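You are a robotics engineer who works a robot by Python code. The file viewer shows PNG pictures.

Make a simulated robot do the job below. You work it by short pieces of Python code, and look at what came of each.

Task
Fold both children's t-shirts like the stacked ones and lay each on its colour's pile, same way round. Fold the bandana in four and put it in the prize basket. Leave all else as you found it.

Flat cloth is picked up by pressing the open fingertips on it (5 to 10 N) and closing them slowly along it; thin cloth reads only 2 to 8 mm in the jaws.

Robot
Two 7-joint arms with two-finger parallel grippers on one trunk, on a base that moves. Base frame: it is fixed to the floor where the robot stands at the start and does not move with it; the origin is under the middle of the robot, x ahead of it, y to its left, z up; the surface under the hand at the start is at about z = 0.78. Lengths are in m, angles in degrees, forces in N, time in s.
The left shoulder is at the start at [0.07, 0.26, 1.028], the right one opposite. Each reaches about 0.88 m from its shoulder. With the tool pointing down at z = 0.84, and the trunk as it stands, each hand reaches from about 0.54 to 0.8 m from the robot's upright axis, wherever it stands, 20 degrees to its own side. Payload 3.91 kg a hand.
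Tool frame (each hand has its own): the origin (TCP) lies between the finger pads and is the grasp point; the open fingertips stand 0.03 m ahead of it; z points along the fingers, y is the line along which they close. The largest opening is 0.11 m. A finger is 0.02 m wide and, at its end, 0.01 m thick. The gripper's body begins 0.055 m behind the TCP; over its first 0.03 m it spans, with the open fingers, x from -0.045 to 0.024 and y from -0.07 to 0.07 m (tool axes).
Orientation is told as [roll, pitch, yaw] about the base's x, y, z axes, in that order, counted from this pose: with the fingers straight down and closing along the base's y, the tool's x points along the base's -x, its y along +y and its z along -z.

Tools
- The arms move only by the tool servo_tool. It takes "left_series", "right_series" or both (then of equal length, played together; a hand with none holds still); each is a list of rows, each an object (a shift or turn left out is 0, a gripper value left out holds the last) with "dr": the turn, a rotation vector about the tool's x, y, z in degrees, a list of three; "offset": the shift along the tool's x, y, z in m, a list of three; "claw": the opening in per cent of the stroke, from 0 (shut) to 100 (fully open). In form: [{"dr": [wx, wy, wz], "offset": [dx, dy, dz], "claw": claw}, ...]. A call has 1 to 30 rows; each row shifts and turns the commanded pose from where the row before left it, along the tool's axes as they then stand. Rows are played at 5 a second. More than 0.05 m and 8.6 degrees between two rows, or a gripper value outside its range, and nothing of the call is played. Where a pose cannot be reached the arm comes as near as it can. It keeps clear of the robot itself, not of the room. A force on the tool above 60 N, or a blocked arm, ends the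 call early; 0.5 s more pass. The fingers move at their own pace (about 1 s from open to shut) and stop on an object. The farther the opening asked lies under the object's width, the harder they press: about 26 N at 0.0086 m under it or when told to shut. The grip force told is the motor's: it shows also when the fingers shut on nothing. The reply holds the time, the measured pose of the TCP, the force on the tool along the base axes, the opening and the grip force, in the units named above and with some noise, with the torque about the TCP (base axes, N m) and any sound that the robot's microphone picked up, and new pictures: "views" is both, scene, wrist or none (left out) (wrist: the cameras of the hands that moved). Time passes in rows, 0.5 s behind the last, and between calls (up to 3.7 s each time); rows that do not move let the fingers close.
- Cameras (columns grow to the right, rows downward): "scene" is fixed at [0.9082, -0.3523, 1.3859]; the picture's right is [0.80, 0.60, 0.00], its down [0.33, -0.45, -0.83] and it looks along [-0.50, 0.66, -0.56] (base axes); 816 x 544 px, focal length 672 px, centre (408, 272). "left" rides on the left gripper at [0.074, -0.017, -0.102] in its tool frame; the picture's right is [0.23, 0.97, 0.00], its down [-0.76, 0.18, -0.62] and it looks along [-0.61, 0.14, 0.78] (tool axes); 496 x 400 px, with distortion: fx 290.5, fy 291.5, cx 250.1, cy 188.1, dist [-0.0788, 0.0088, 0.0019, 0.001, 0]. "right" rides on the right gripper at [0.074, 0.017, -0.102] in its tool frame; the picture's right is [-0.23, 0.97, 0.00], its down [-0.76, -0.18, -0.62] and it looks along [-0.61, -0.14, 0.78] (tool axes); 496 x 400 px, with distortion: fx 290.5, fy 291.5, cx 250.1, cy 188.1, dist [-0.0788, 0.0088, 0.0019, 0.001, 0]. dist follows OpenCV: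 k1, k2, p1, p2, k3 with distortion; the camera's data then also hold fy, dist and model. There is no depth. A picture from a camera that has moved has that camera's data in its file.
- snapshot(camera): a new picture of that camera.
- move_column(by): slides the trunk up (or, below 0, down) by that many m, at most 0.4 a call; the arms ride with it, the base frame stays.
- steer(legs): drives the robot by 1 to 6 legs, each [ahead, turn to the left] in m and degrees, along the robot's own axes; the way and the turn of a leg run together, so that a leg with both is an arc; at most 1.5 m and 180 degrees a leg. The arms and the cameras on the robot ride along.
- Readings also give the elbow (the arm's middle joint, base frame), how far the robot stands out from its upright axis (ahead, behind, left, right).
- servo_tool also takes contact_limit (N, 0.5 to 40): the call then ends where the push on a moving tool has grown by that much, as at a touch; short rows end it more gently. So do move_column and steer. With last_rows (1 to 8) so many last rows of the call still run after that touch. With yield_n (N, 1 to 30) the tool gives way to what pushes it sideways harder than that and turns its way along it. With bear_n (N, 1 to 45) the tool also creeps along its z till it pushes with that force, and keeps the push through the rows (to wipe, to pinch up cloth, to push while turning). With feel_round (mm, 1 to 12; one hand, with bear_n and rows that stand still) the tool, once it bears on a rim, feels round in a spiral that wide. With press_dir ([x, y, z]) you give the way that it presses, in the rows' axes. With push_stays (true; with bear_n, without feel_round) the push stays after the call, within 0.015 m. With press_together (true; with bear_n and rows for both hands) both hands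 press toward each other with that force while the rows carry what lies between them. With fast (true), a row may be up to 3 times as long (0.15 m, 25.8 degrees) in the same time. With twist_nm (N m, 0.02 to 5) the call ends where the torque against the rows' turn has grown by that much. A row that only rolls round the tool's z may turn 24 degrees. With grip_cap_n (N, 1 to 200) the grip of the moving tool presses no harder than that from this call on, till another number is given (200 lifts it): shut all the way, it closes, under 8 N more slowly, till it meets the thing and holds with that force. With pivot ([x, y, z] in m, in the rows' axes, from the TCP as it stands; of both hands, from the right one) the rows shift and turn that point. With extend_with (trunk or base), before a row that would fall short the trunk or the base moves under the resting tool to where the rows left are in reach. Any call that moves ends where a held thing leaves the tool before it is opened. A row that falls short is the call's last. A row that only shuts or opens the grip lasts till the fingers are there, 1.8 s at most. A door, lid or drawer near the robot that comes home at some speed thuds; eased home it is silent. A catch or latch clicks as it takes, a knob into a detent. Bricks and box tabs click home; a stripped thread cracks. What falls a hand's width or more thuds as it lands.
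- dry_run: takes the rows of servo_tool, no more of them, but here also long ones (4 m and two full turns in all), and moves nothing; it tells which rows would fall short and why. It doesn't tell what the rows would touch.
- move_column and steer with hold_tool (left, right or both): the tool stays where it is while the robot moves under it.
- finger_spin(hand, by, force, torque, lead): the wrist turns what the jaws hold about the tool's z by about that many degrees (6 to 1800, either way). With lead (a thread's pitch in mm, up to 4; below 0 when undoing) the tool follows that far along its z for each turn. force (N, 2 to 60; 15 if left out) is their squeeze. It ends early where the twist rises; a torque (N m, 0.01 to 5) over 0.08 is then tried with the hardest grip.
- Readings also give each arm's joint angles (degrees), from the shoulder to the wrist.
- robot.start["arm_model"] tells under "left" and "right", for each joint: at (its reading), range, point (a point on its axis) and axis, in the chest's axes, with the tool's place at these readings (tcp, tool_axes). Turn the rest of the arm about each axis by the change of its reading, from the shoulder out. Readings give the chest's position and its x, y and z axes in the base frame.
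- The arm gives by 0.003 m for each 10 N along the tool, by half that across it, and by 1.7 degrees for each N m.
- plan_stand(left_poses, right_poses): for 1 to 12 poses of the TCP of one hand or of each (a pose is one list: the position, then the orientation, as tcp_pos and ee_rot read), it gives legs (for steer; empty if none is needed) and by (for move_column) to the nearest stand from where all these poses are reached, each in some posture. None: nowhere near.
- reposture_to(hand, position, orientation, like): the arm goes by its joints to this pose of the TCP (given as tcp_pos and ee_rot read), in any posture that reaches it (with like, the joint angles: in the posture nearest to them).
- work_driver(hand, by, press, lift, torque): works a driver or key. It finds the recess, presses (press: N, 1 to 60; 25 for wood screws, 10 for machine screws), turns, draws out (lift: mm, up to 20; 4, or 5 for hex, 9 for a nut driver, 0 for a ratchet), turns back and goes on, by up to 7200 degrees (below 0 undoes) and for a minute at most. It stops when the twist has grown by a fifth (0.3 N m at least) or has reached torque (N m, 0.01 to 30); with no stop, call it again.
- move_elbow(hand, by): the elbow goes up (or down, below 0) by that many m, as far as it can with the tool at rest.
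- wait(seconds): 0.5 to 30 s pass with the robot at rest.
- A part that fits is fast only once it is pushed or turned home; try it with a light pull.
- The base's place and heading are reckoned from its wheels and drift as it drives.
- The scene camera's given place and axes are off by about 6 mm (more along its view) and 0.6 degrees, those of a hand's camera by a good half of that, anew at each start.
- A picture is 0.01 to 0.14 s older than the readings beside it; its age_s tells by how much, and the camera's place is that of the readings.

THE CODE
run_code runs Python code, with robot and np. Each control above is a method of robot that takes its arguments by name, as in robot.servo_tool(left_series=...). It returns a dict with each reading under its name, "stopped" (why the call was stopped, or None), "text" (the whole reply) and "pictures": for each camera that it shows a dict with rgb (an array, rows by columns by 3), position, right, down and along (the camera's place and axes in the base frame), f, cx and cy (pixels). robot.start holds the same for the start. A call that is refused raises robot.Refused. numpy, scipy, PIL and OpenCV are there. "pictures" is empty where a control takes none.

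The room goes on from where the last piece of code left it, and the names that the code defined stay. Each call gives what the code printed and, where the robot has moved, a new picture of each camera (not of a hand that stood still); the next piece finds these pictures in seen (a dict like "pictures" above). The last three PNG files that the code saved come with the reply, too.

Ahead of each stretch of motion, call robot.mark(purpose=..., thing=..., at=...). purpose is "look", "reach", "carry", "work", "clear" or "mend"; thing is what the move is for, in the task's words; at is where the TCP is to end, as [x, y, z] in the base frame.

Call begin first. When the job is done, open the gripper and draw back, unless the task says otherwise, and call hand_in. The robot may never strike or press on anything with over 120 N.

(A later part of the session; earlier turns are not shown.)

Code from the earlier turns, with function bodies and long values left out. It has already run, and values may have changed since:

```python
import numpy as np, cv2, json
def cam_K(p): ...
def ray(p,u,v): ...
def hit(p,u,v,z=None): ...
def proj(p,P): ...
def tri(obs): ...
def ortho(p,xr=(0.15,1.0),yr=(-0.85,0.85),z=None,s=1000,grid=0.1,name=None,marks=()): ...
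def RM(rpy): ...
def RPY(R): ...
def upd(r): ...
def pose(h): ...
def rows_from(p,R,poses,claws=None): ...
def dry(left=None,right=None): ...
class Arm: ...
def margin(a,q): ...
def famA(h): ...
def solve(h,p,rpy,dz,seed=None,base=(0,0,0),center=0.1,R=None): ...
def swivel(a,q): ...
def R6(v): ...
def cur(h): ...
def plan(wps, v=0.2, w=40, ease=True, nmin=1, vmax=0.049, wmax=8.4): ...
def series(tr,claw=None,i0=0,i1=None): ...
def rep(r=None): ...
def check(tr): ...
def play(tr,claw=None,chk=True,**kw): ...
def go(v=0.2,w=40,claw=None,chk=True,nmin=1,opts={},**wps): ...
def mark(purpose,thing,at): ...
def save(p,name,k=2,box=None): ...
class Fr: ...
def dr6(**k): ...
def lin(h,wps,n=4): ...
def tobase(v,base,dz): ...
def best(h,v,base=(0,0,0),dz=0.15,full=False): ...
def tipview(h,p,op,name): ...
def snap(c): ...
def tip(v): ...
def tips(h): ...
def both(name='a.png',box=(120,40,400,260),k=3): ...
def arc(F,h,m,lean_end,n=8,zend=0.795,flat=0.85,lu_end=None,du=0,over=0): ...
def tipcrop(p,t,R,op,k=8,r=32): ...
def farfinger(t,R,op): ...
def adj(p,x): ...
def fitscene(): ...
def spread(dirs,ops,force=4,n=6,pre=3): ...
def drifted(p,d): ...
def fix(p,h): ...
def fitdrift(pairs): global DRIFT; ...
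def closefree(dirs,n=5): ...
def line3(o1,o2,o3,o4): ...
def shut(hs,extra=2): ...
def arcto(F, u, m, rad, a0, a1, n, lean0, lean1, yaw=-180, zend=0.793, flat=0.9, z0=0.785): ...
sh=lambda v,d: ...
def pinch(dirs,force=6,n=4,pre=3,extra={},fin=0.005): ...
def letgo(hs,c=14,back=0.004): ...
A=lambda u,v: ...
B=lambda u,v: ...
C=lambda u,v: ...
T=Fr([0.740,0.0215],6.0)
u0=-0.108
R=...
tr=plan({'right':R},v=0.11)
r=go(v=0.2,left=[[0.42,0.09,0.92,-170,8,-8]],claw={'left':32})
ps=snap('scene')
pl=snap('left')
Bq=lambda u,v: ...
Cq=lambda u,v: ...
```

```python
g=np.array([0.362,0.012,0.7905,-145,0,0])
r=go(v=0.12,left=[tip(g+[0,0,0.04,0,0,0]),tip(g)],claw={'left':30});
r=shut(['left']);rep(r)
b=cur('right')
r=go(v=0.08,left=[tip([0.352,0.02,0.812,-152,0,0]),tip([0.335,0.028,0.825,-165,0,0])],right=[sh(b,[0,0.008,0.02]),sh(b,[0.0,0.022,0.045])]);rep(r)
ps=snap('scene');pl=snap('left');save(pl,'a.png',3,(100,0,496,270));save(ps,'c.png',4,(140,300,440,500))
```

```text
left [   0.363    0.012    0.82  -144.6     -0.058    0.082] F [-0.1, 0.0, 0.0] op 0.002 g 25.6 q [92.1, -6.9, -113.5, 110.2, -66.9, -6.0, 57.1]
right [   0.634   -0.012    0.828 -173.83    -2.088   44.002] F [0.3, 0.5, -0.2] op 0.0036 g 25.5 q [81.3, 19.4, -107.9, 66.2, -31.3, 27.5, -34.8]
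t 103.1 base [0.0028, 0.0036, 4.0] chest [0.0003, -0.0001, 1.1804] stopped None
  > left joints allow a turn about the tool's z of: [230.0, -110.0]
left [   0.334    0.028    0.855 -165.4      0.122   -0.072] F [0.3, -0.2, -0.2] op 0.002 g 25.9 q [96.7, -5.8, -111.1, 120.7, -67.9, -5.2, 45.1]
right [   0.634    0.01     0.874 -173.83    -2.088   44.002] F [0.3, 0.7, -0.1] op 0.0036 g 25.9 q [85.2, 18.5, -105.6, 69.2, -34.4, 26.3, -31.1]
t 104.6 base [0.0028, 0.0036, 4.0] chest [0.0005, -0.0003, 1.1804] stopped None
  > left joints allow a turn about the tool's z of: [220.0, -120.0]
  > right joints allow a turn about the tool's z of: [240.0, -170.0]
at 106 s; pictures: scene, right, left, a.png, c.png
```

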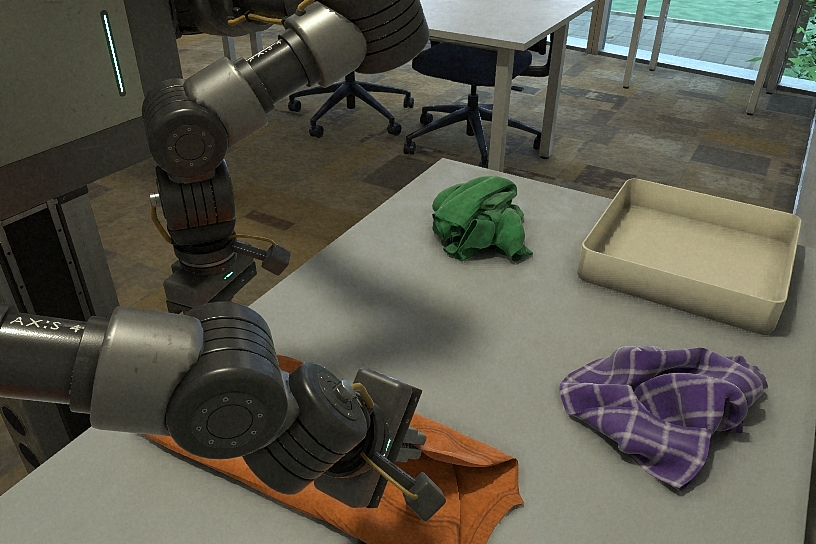

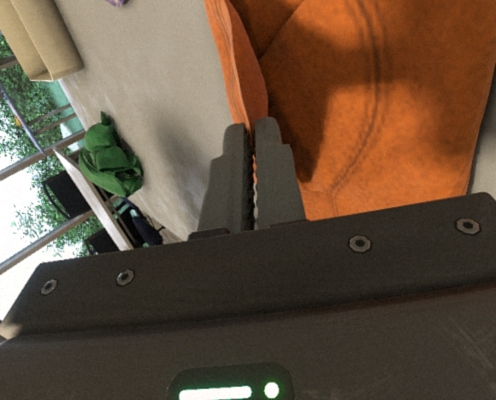

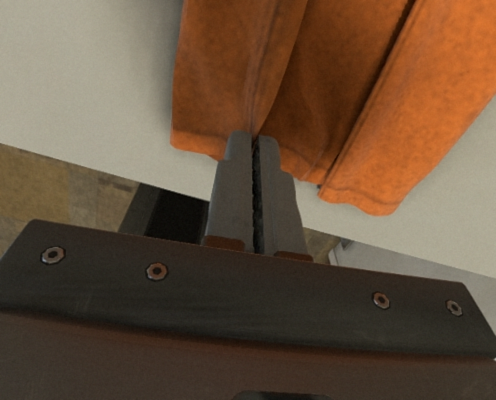

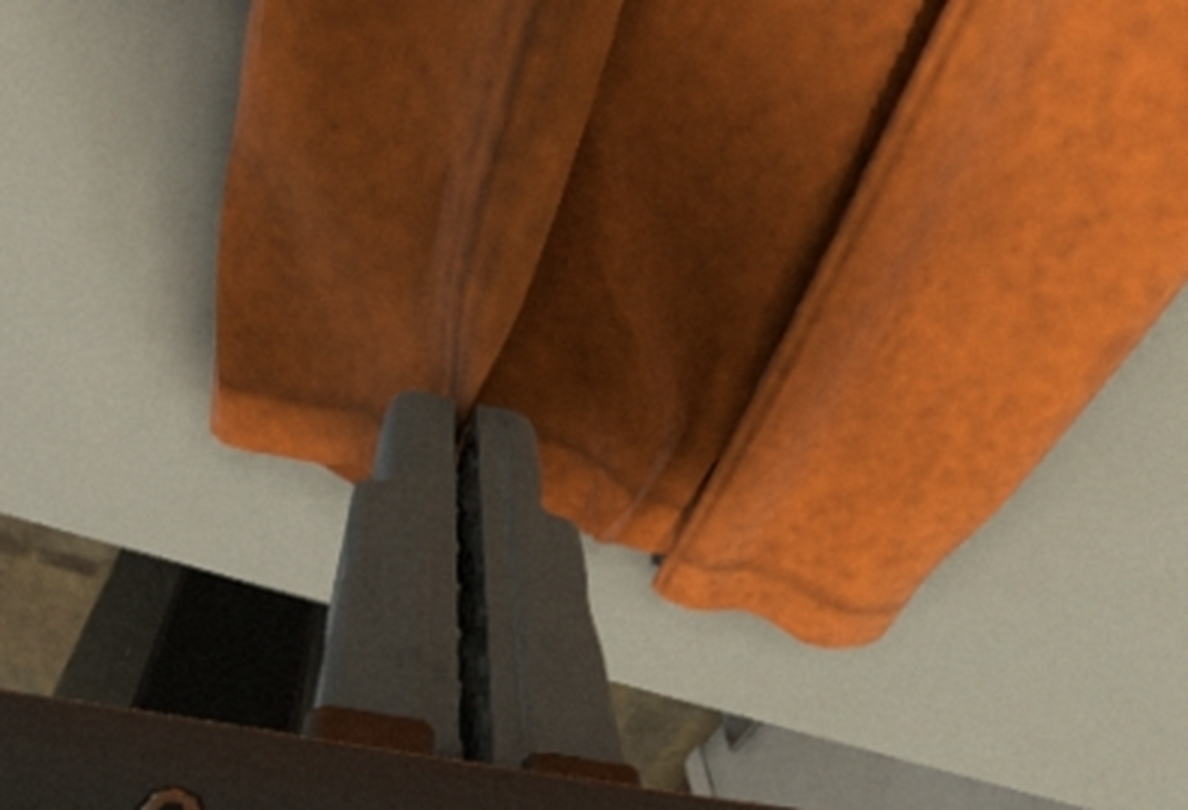

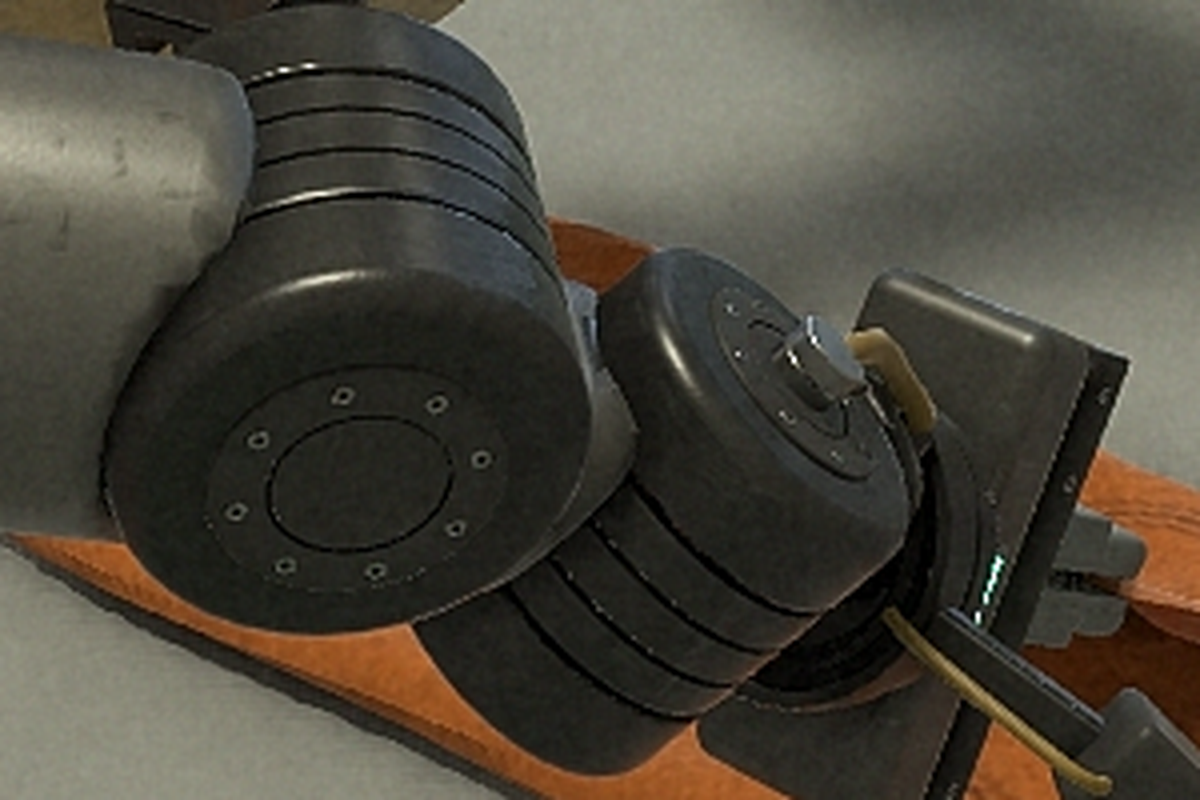

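```python
L=[tip([0.322,0.028,0.822,-170,0,4]),tip([0.319,0.012,0.808,-172,0,10]),tip([0.319,0.007,0.797,-172,0,14])]
R=[tip([0.635,0.03,0.85,-174,-2,44]),tip([0.634,0.01,0.828,-174,-2,44]),tip([0.634,0.003,0.807,-174,-2,44])]
tr=plan({'left':L,'right':R},v=0.06);print(check(tr))
r=play(tr);rep(r)
mark('clear','orange t-shirt, left side',[0.6,-0.12,0.95])
r=letgo(['left','right'])
a=cur('left');b=cur('right');za=R6(a)[:,2];zb=R6(b)[:,2]
r=go(v=0.18,left=[sh(a,-za*0.045),[0.42,0.16,0.95,-140,0,0],[0.56,0.16,0.95,-90,10,-10]],right=[sh(b,-zb*0.045),[0.61,-0.09,0.92,-210,5,25],[0.58,-0.11,0.95,-258,10,10]]);rep(r)
ps=snap('scene');pl=snap('left');pr=snap('right');save(ps,'c.png',3,(60,270,540,544))
ortho(ps,xr=(0.2,0.8),yr=(-0.2,0.2),z=0.79,s=1800,grid=0.05,name='b.png')
```

```text
every row is in reach
left [   0.319   -0.       0.826 -171.854    0.017   14.139] F [0.8, -0.6, -0.4] op 0.002 g 25.6 q [94.7, -21.3, -115.7, 107.2, -74.4, 4.0, 41.0]
right [   0.634   -0.018    0.829 -174.333   -1.694   43.92 ] F [0.6, 0.2, 0.0] op 0.0036 g 26.2 q [81.0, 20.2, -107.1, 66.7, -31.9, 27.0, -35.2]
t 112.7 base [0.0028, 0.0036, 4.0] chest [0.0004, 0.0002, 1.1804] stopped None
  > left joints allow a turn about the tool's z of: [210.0, -130.0]
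  > right joints allow a turn about the tool's z of: [250.0, -160.0]
left [  0.56    0.161   0.949 -89.632   9.663 -10.187] F [-0.2, 0.5, 0.7] op 0.0151 g 0.0 q [106.1, 22.1, -111.4, 98.6, -60.1, 6.2, 74.3]
right [   0.58    -0.11     0.95  -258.017   10.154   10.085] F [0.4, 0.3, -0.9] op 0.0156 g 0.1 q [100.0, 26.3, -100.4, 99.0, -70.5, 0.4, 65.1]
t 117.3 base [0.0028, 0.0036, 4.0] chest [0.0003, -0.0001, 1.1777] stopped None
  > left joints allow a turn about the tool's z of: [260.0, -100.0]
  > right joints allow a turn about the tool's z of: [110.0, -250.0]
at 117 s; pictures: scene, right, left, c.png, b.png
```

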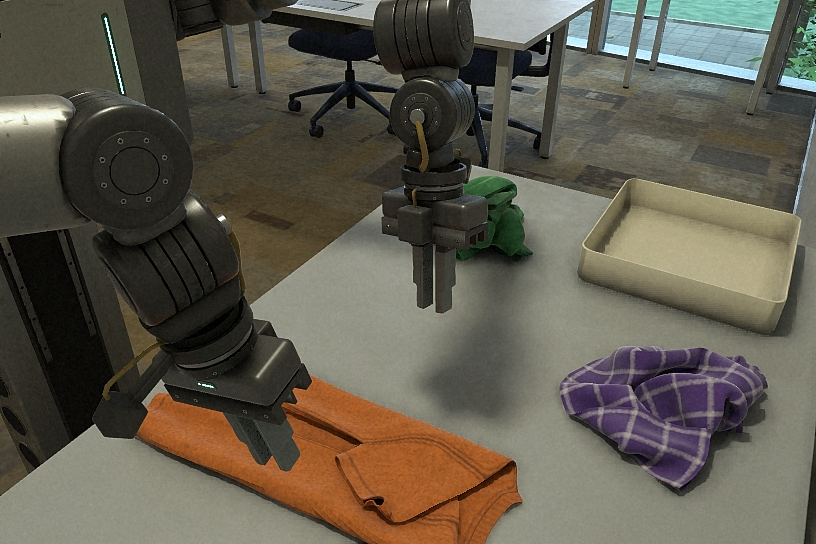

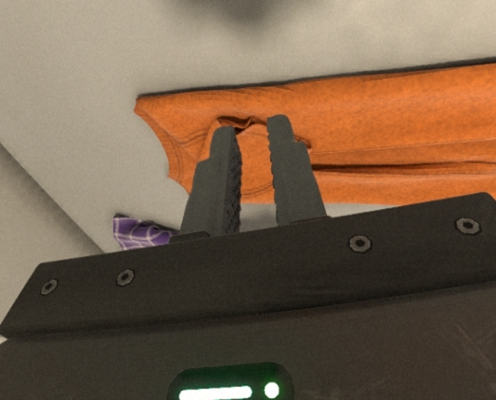

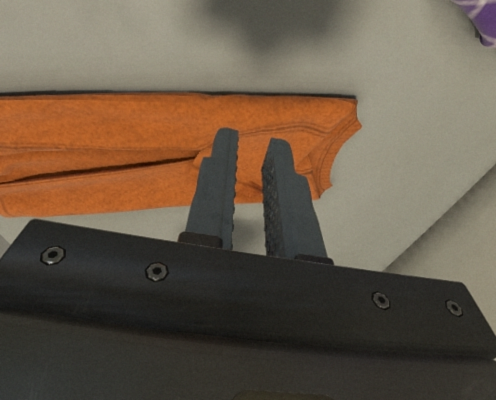

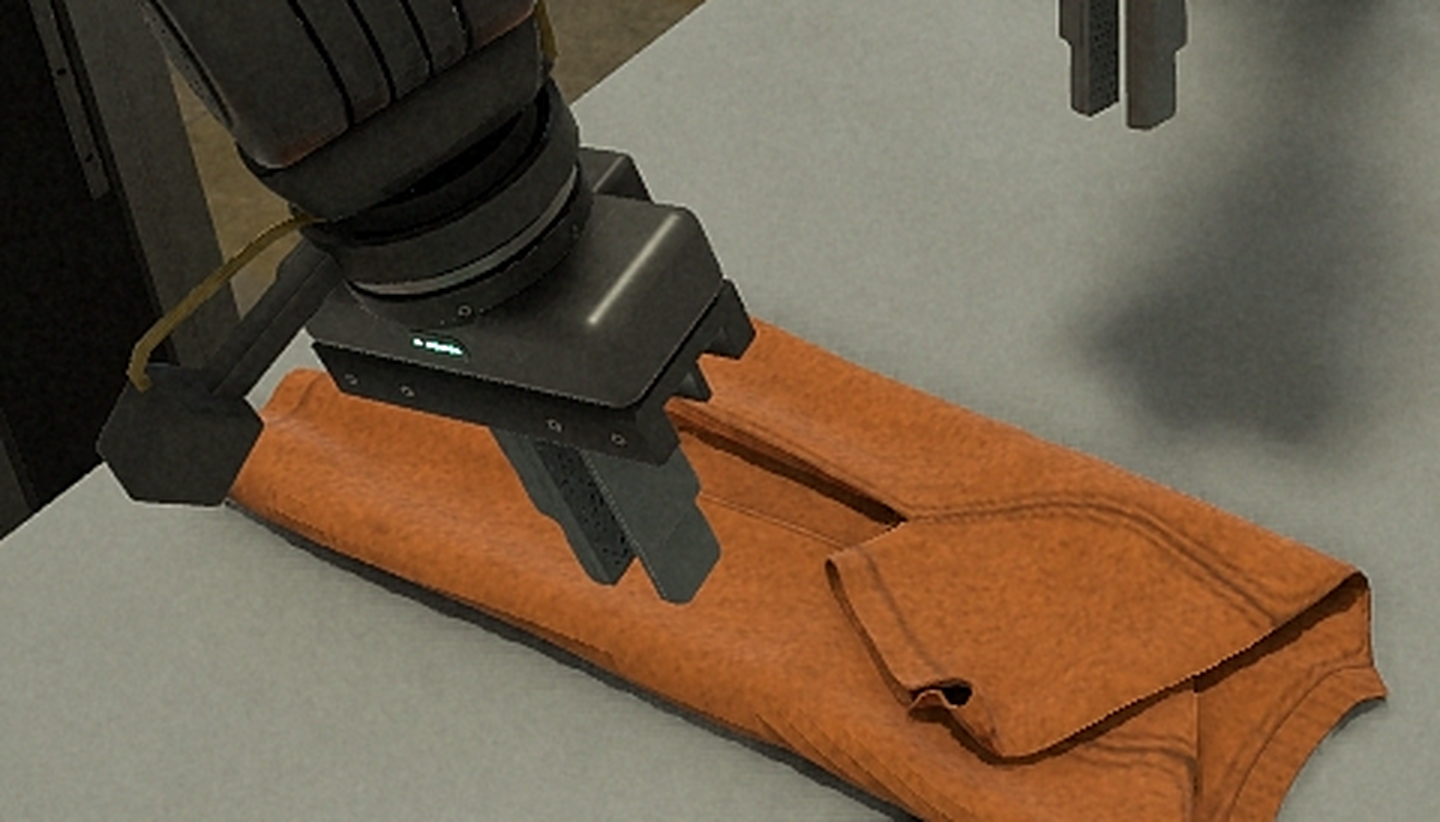

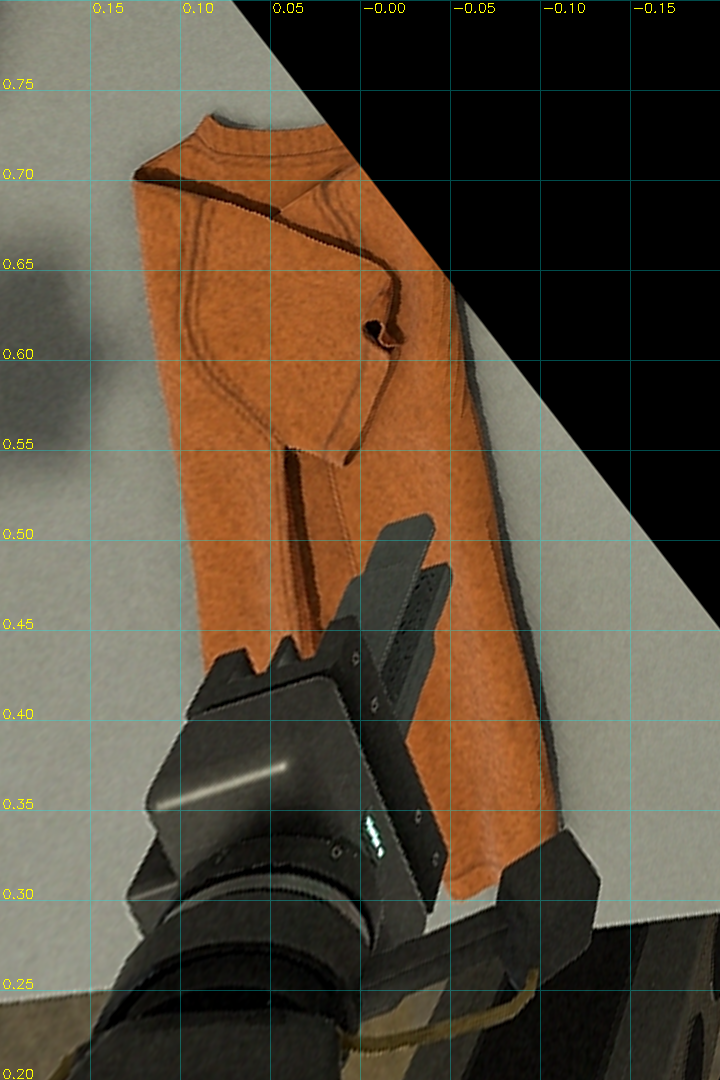

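```python
T=Fr([0.718,0.041],8.5)
mark('reach','orange t-shirt, both shoulders',[0.70,0.11,0.87])
r=upd(robot.steer(legs=[[0.04,2]]))
vL=tip(T.P(-0.017,0.069,0.845,yaw=-90,lu=3,lv=-8));vR=tip(T.P(-0.017,-0.069,0.845,yaw=-270,lu=3,lv=8))
r=go(v=0.18,left=[vL],right=[vR],claw={'left':30,'right':30});rep(r)
pl=snap('left');pr=snap('right')
ortho(pl,xr=(0.6,0.8),yr=(-0.1,0.2),z=0.787,s=3000,grid=0.02,name='a.png')
ortho(pr,xr=(0.6,0.8),yr=(-0.1,0.2),z=0.787,s=3000,grid=0.02,name='b.png')
```

```text
left [  0.691   0.111   0.873 -81.616   3.737  -7.64 ] F [-0.1, 0.4, 0.5] op 0.0332 g 0.1 q [94.8, -4.0, -119.5, 49.1, -60.6, 24.6, 62.1]
right [   0.712   -0.033    0.873 -261.601    1.553    8.521] F [0.7, 0.2, -0.3] op 0.0326 g 0.1 q [91.9, 4.5, -109.0, 49.5, -68.6, 17.5, 45.9]
t 120.5 base [0.0378, 0.0025, 5.6] chest [0.0397, 0.0033, 1.1777] stopped None
  > left joints allow a turn about the tool's z of: [260.0, -130.0]
  > right joints allow a turn about the tool's z of: [140.0, -240.0]
at 121 s; pictures: scene, right, left, a.png, b.png
```

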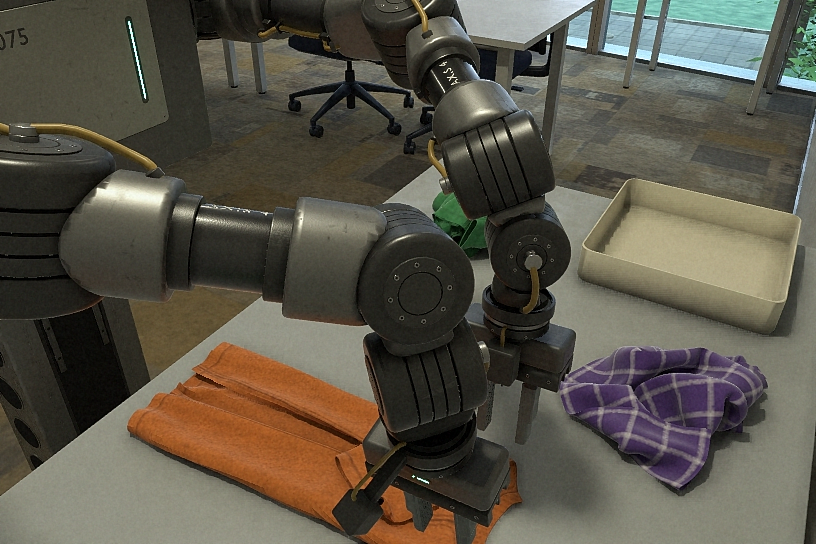

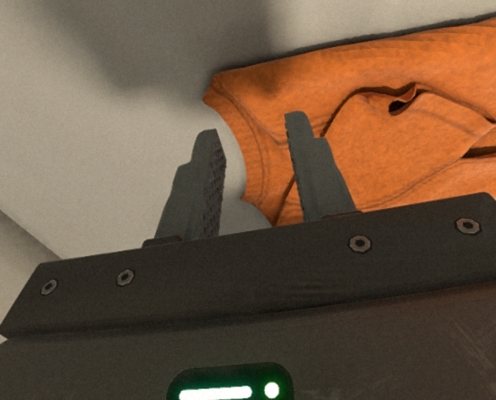

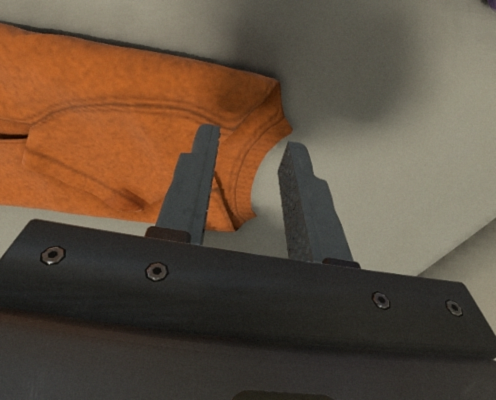

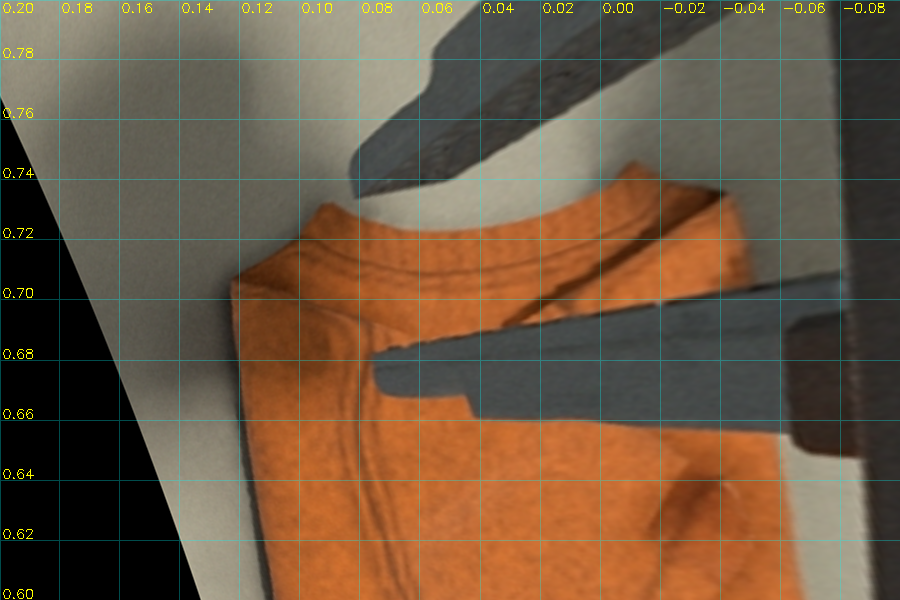

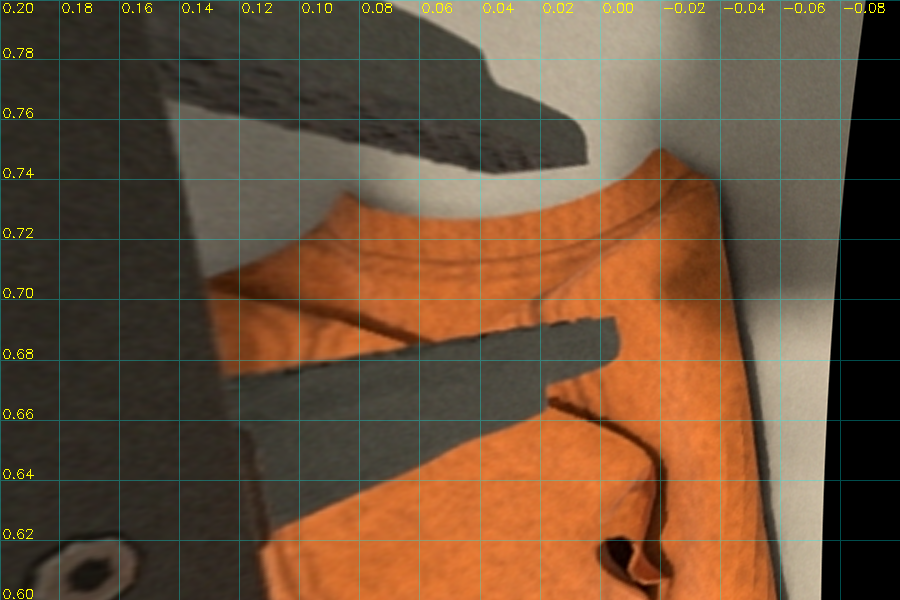

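```python
a=np.r_[0.691,0.106,0.795,-81.5,T.u*1-T.v*5];b=np.r_[0.720,-0.027,0.795,-261.5,T.u*1+T.v*5]
r=go(v=0.09,left=[tip(a)],right=[tip(b)]);rep(r)
r=pinch({'left':-T.u,'right':-T.u},pre=6,force=7,fin=0.009);rep(r)
both()
```

```text
left [  0.69    0.108   0.825 -81.537   2.187  -4.528] F [-0.1, 0.1, 0.2] op 0.0332 g 0.0 q [89.3, -9.9, -125.7, 38.2, -60.0, 28.0, 59.4]
right [   0.72    -0.03     0.825 -261.449    0.327    5.207] F [0.1, 0.6, -0.5] op 0.0326 g 0.1 q [86.9, -4.8, -118.7, 31.4, -67.0, 25.4, 39.8]
t 121.8 base [0.0378, 0.0025, 5.6] chest [0.0397, 0.0032, 1.1777] stopped None
  > left joints allow a turn about the tool's z of: [250.0, -130.0]
  > right joints allow a turn about the tool's z of: [140.0, -240.0]
left [  0.679   0.106   0.815 -81.437   2.195  -4.524] F [0.2, 0.6, 5.1] op 0.0041 g 2.8 q [88.6, -8.3, -123.1, 42.2, -60.2, 23.9, 60.7]
right [   0.709   -0.031    0.815 -261.454    0.569    4.94 ] F [0.5, 0.6, 7.9] op 0.0022 g 26.2 q [86.1, -1.9, -114.6, 37.7, -67.1, 19.4, 41.8]
t 129.5 base [0.0378, 0.0025, 5.6] chest [0.0381, 0.0033, 1.1777] stopped None
  > left joints allow a turn about the tool's z of: [250.0, -150.0]
  > right joints allow a turn about the tool's z of: [170.0, -240.0]
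at 131 s; pictures: scene, right, left, a.png
```

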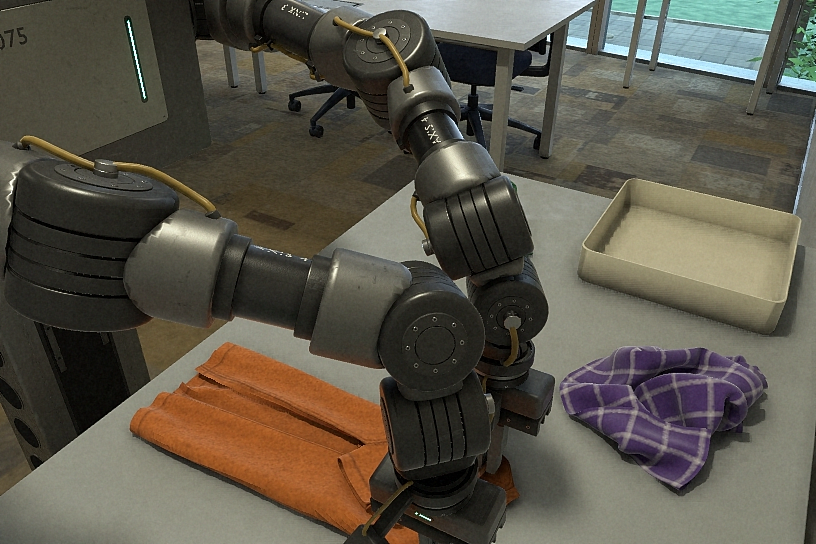

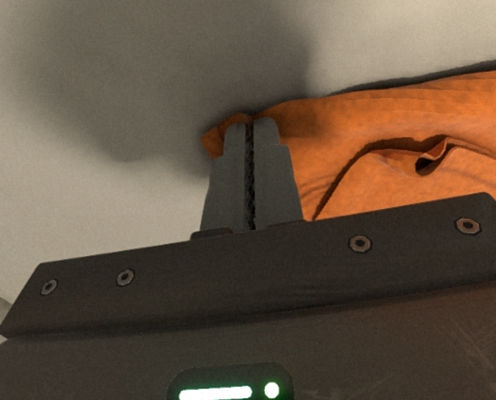

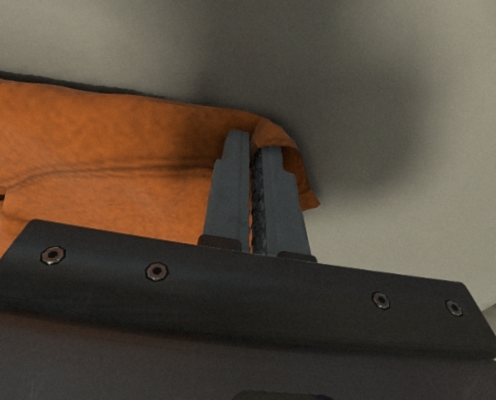

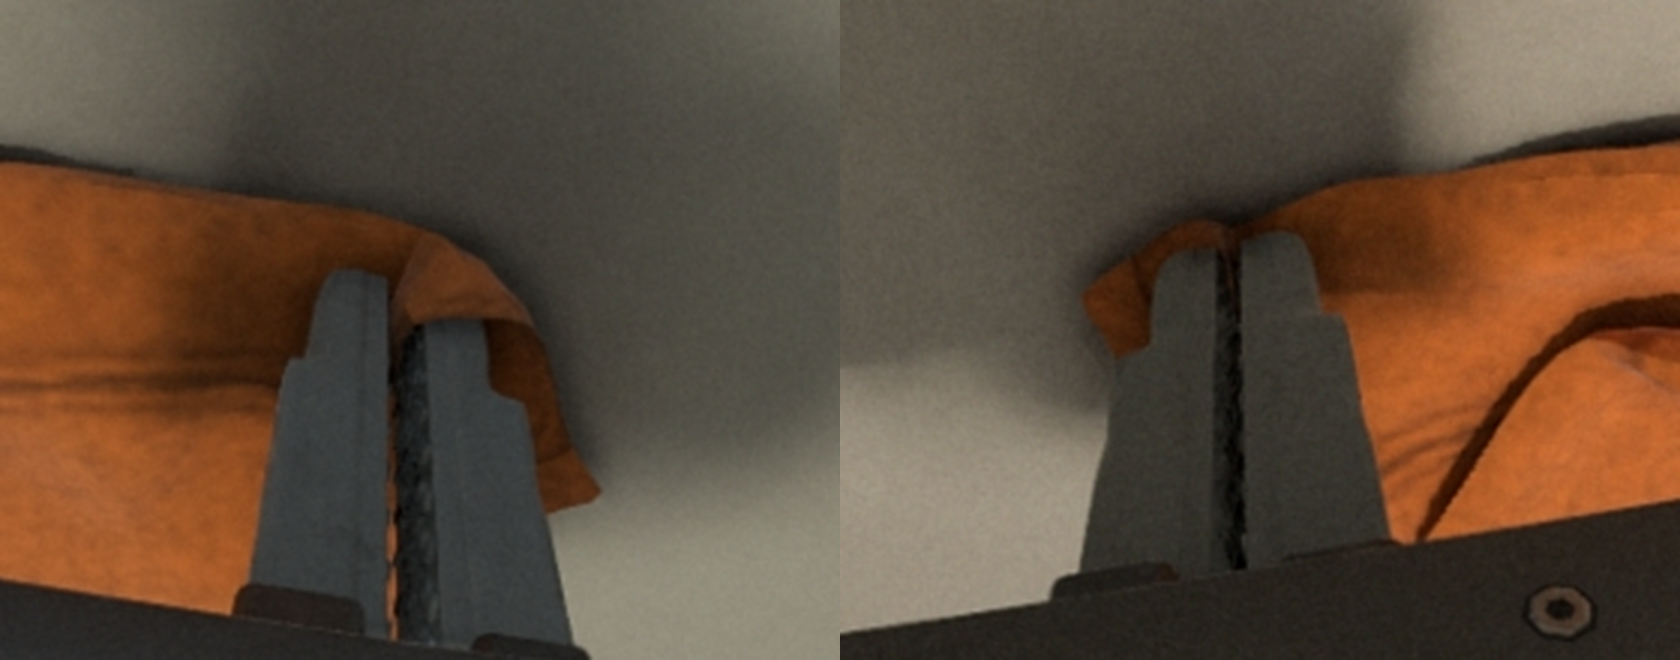

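```python
gl=T.inv(tips('left'));gr=T.inv(tips('right'));print(gl,gr)
def pair(F,du,z,lu,lv=6,gl_=None,gr_=None,dv=0):
    a=gl if gl_ is None else gl_;b=gr if gr_ is None else gr_
    return tip(F.P(a[0]+du,a[1]+dv,z,yaw=-90,lu=lu,lv=-lv)),tip(F.P(b[0]+du,b[1]+dv,z,yaw=-270,lu=lu,lv=lv))
def gopair(ps_,v=0.12,**k): return go(v=v,left=[p[0] for p in ps_],right=[p[1] for p in ps_],**k)
mark('work','fold the orange t-shirt in half',pair(T,0.02,0.86,5)[0])
r=gopair([pair(T,0.015,0.85,5)]);rep(r);both()
ps=snap('scene');save(ps,'c.png',3,(100,290,580,544))
```

```text
[-0.02840606  0.06737288] [-0.01873872 -0.06718496]
left [  0.692   0.108   0.876 -81.563   5.401  -5.17 ] F [0.1, 0.0, 0.1] op 0.0024 g 26.2 q [94.9, -4.7, -118.1, 49.3, -62.9, 20.8, 62.0]
right [   0.722   -0.029    0.876 -261.252    3.813    6.664] F [0.4, 0.6, -0.7] op 0.002 g 26.0 q [91.9, 2.2, -109.2, 45.8, -69.6, 15.7, 44.0]
t 132.8 base [0.0378, 0.0025, 5.6] chest [0.0396, 0.0033, 1.1776] stopped None
  > left joints allow a turn about the tool's z of: [260.0, -130.0]
  > right joints allow a turn about the tool's z of: [140.0, -240.0]
at 133 s; pictures: scene, right, left, a.png, c.png
```

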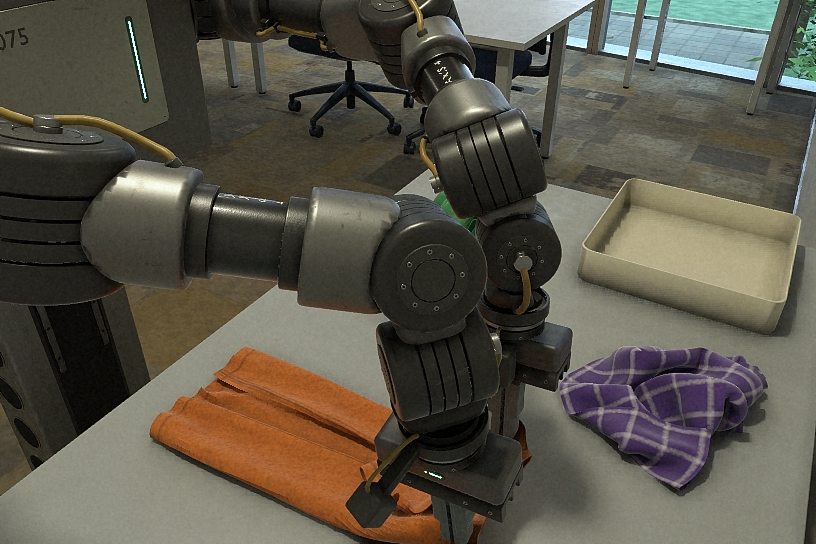

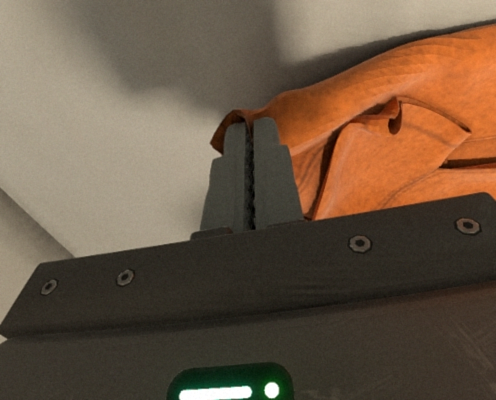

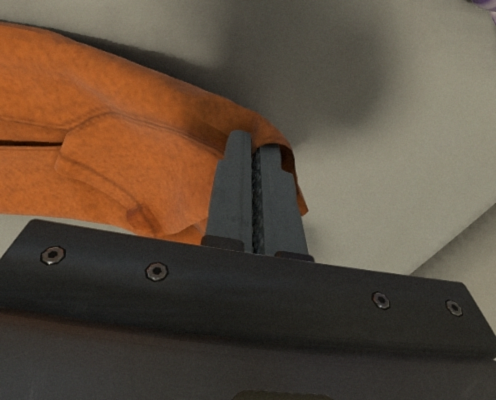

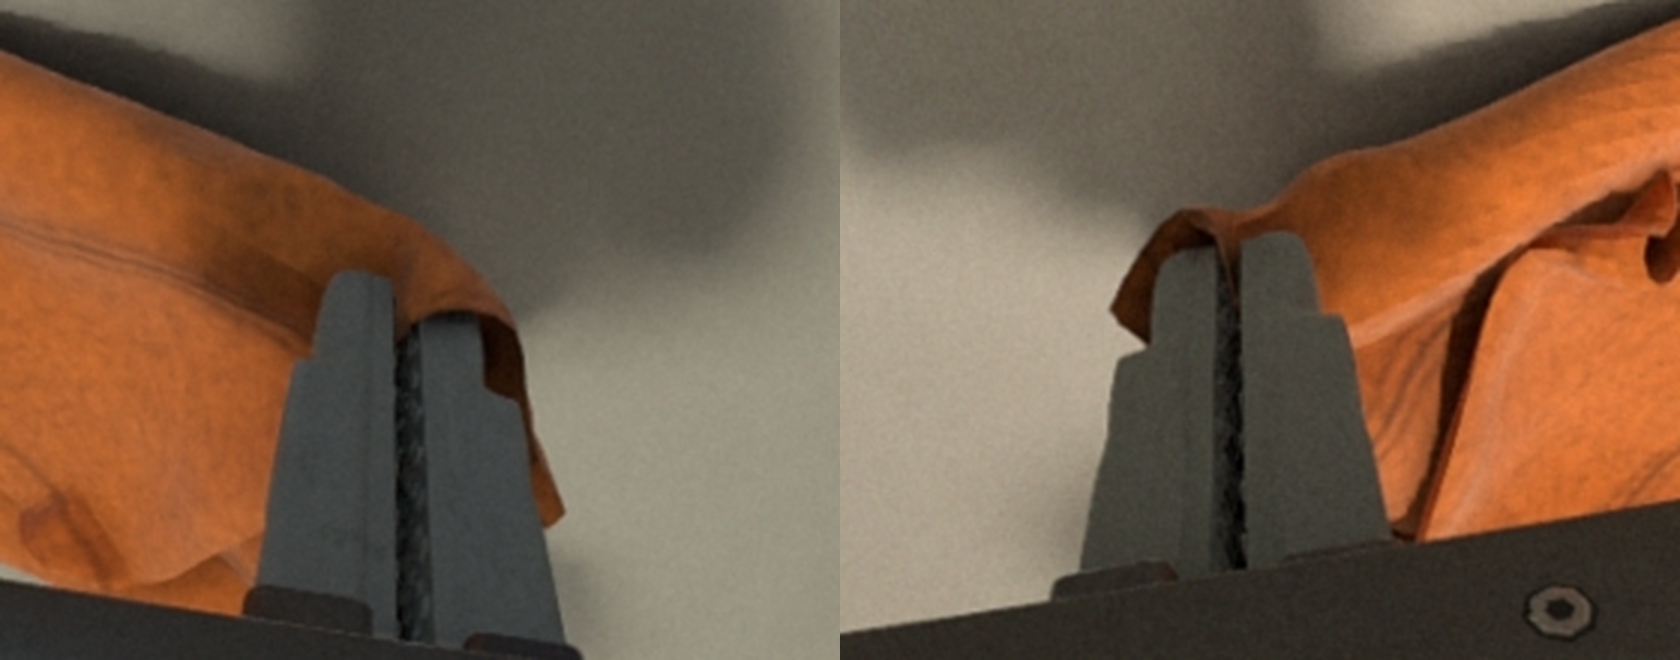

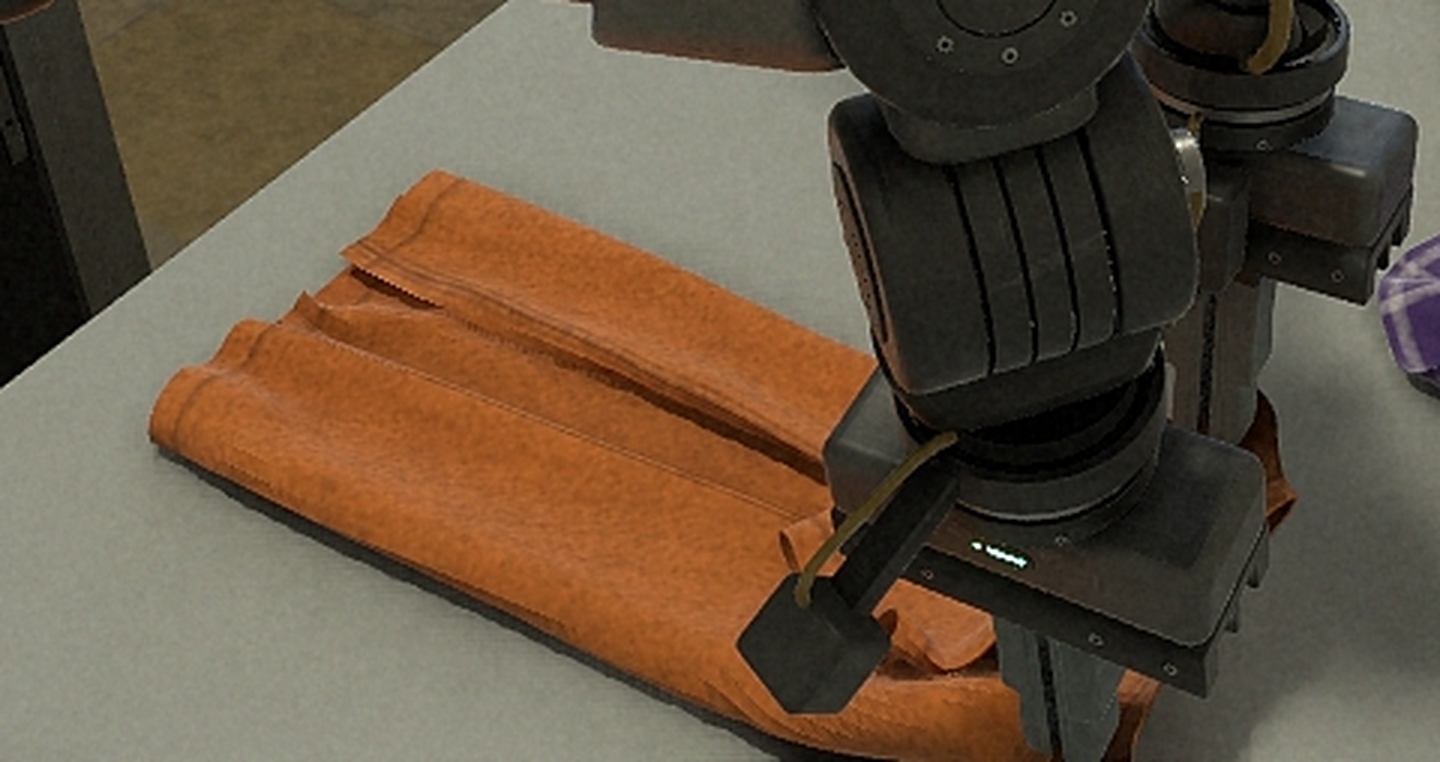

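```python
r=gopair([pair(T,0.06,0.91,15),pair(T,0.085,0.96,24),pair(T,0.075,0.985,30,lv=9)]);rep(r)
ps=snap('scene');save(ps,'c.png',3,(100,290,580,544))
```

```text
left [  0.739   0.117   1.01  -81.261  31.41   -4.616] F [0.5, -0.1, 1.9] op 0.0024 g 26.1 q [107.5, 4.7, -112.5, 71.4, -56.6, -2.7, 72.6]
right [   0.77    -0.025    1.01  -261.676   28.617   13.406] F [0.7, 0.7, -0.5] op 0.002 g 26.1 q [102.1, 14.2, -102.0, 70.4, -60.4, -5.4, 55.0]
t 135.4 base [0.0378, 0.0025, 5.6] chest [0.0398, 0.003, 1.1781] stopped None
  > left joints allow a turn about the tool's z of: [260.0, -120.0]
  > right joints allow a turn about the tool's z of: [130.0, -250.0]
at 136 s; pictures: scene, right, left, c.png
```

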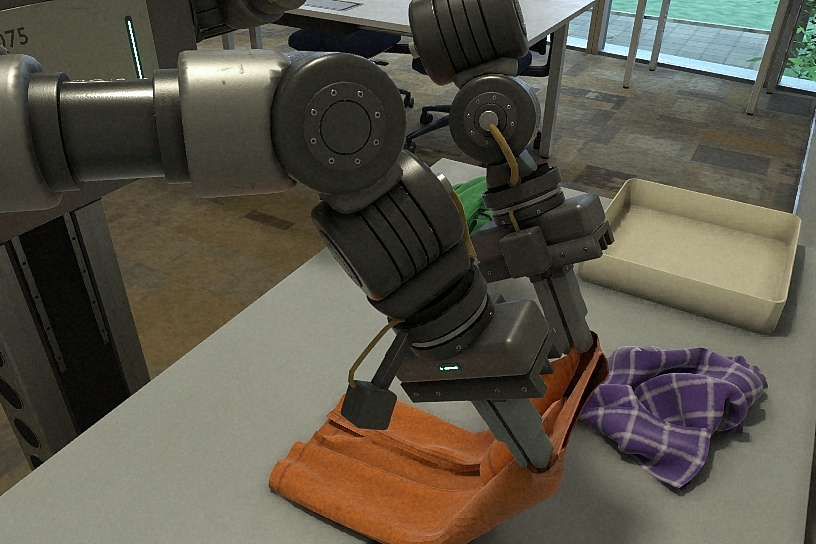

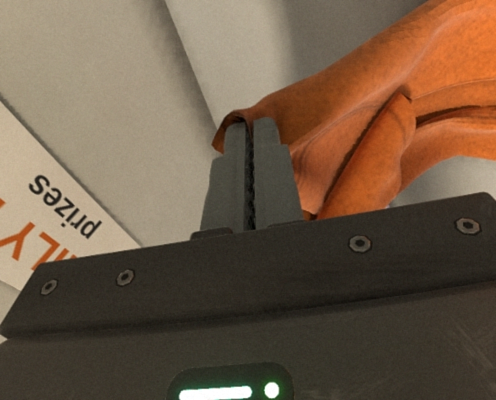

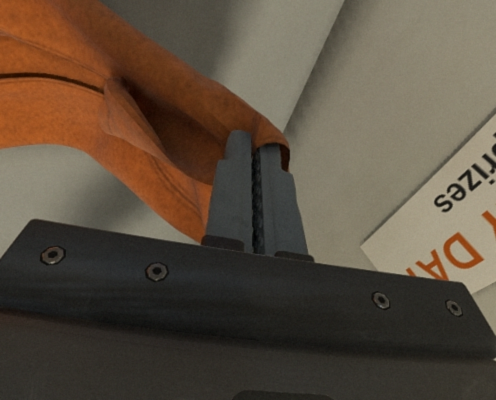

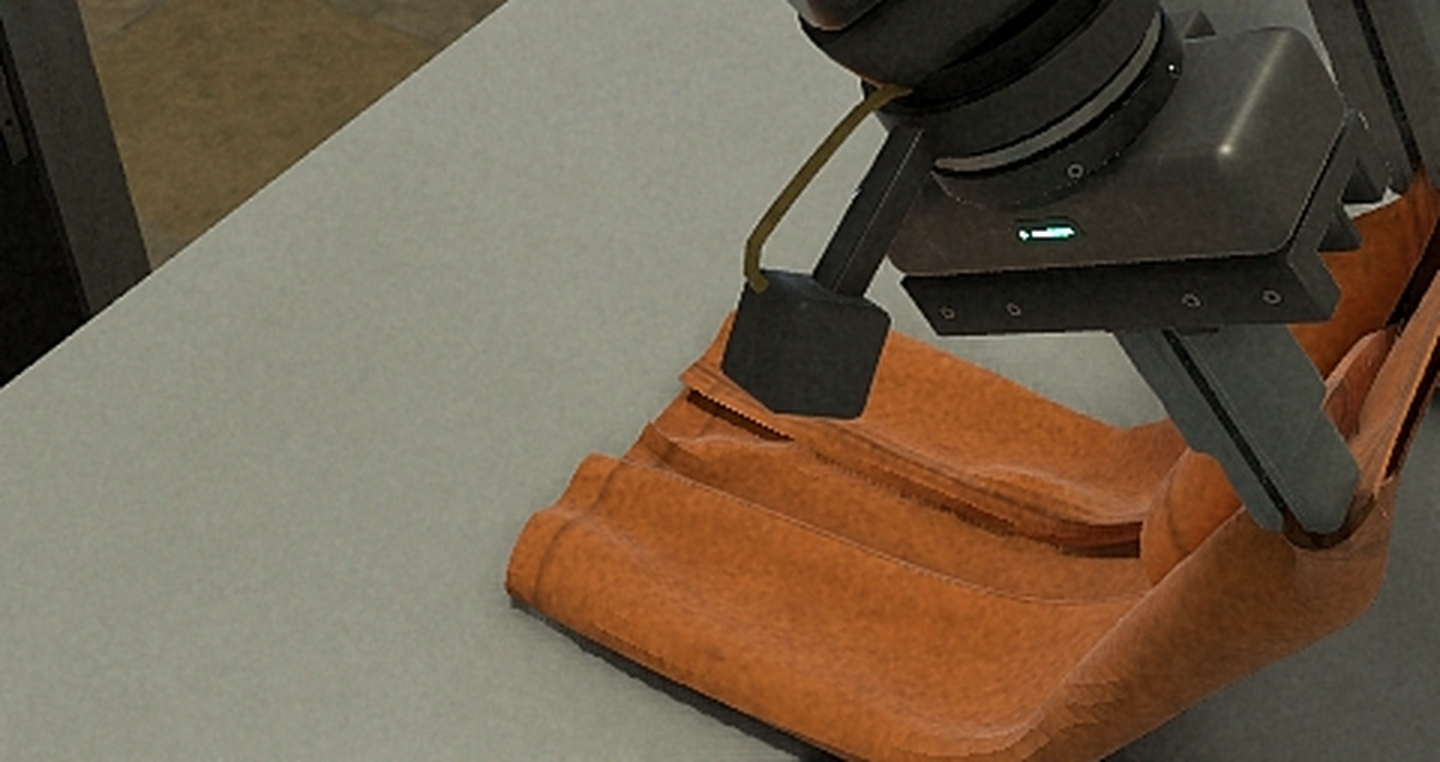

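```python
for uv,z in(((269,489),0.784),((297,442),0.797),((343,395),0.797),((315,433),0.793)): print(T.inv(hit(ps,*uv,z)))
print(T.inv(tips('left')),T.inv(tips('right')))
def halfarc(uh,lean=45,lv=12,zend=0.812):
    out=[];m=uh+0.205;rad=0.187
    for a,lu in((88,32),(110,36),(132,40),(153,43),(170,lean),(180,lean)):
        u=m+rad*np.cos(np.radians(a));z=0.79+rad*np.sin(np.radians(a))*0.97+(zend-0.79)*(a-88)/92
        out.append(pair(T,u+0.024,z,lu,lv=lv))
    return out
for uh in(-0.245,-0.22,-0.20):
  for lean,lv in((45,12),(45,20),(38,15)):
    P=halfarc(uh,lean,lv);tr=plan({'left':[p[0] for p in P],'right':[p[1] for p in P]},v=0.12);print(uh,lean,lv,len(tr['left']),check(tr)[:160])
```

```text
[-0.21966491 -0.07397435]
[-0.22519076 -0.01509876]
[-0.2214107   0.07270799]
[-0.21772472  0.00869327]
[0.04685255 0.06711691] [ 0.05630285 -0.06800009]
-0.245 45 12 17 left hand would fall short: row 15, 17 (row 15: joint 2, 5 at its end (1 is at the shoulder); short by 0.01 m and 1.0 degrees; another posture of the arm reache
-0.245 45 20 17 left hand would fall short: row 15 (row 15: joint 2, 7 at its end (1 is at the shoulder); short by 0.012 m and 1.0 degrees; another posture of the arm reaches t
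-0.245 38 15 17 every row is in reach
-0.22 45 12 16 every row is in reach
-0.22 45 20 16 every row is in reach
-0.22 38 15 16 every row is in reach
-0.2 45 12 15 every row is in reach
-0.2 45 20 15 every row is in reach
-0.2 38 15 15 every row is in reach
at 136 s; pictures: scene
```

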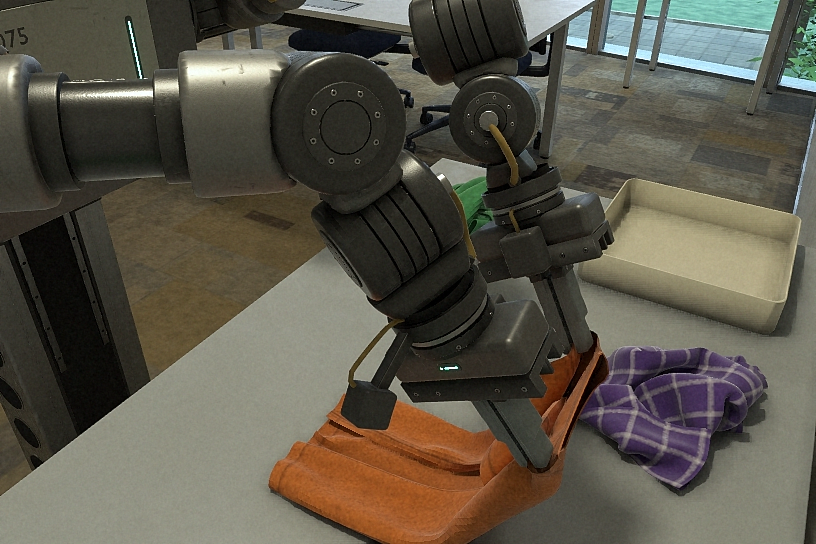

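```python
P=halfarc(-0.22,45,12,zend=0.815)
P=[(sh(a,np.r_[T.v*0.005*(i+1)/6,0]),sh(b,np.r_[T.v*0.005*(i+1)/6,0])) for i,(a,b) in enumerate(P)]
mark('work','fold the orange t-shirt in half',P[-1][0])
r=gopair(P,v=0.11);rep(r);both()
ps=snap('scene');save(ps,'c.png',3,(100,290,580,544))
```

```text
left [  0.48    0.086   0.836 -81.366  45.996  -4.929] F [0.5, 0.2, 3.5] op 0.0024 g 25.6 q [96.8, -19.5, -137.8, 123.8, -81.4, -55.1, 159.9]
right [   0.511   -0.058    0.837 -261.618   42.487   18.39 ] F [-0.1, 0.4, 0.1] op 0.002 g 26.0 q [90.6, 9.9, -128.3, 129.4, -68.9, -68.5, 118.4]
t 140.0 base [0.0378, 0.0025, 5.6] chest [0.0393, 0.0033, 1.1776] stopped None
  > left joints allow a turn about the tool's z of: [330.0, -10.0]
  > right joints allow a turn about the tool's z of: [60.0, -290.0]
at 142 s; pictures: scene, right, left, a.png, c.png
```

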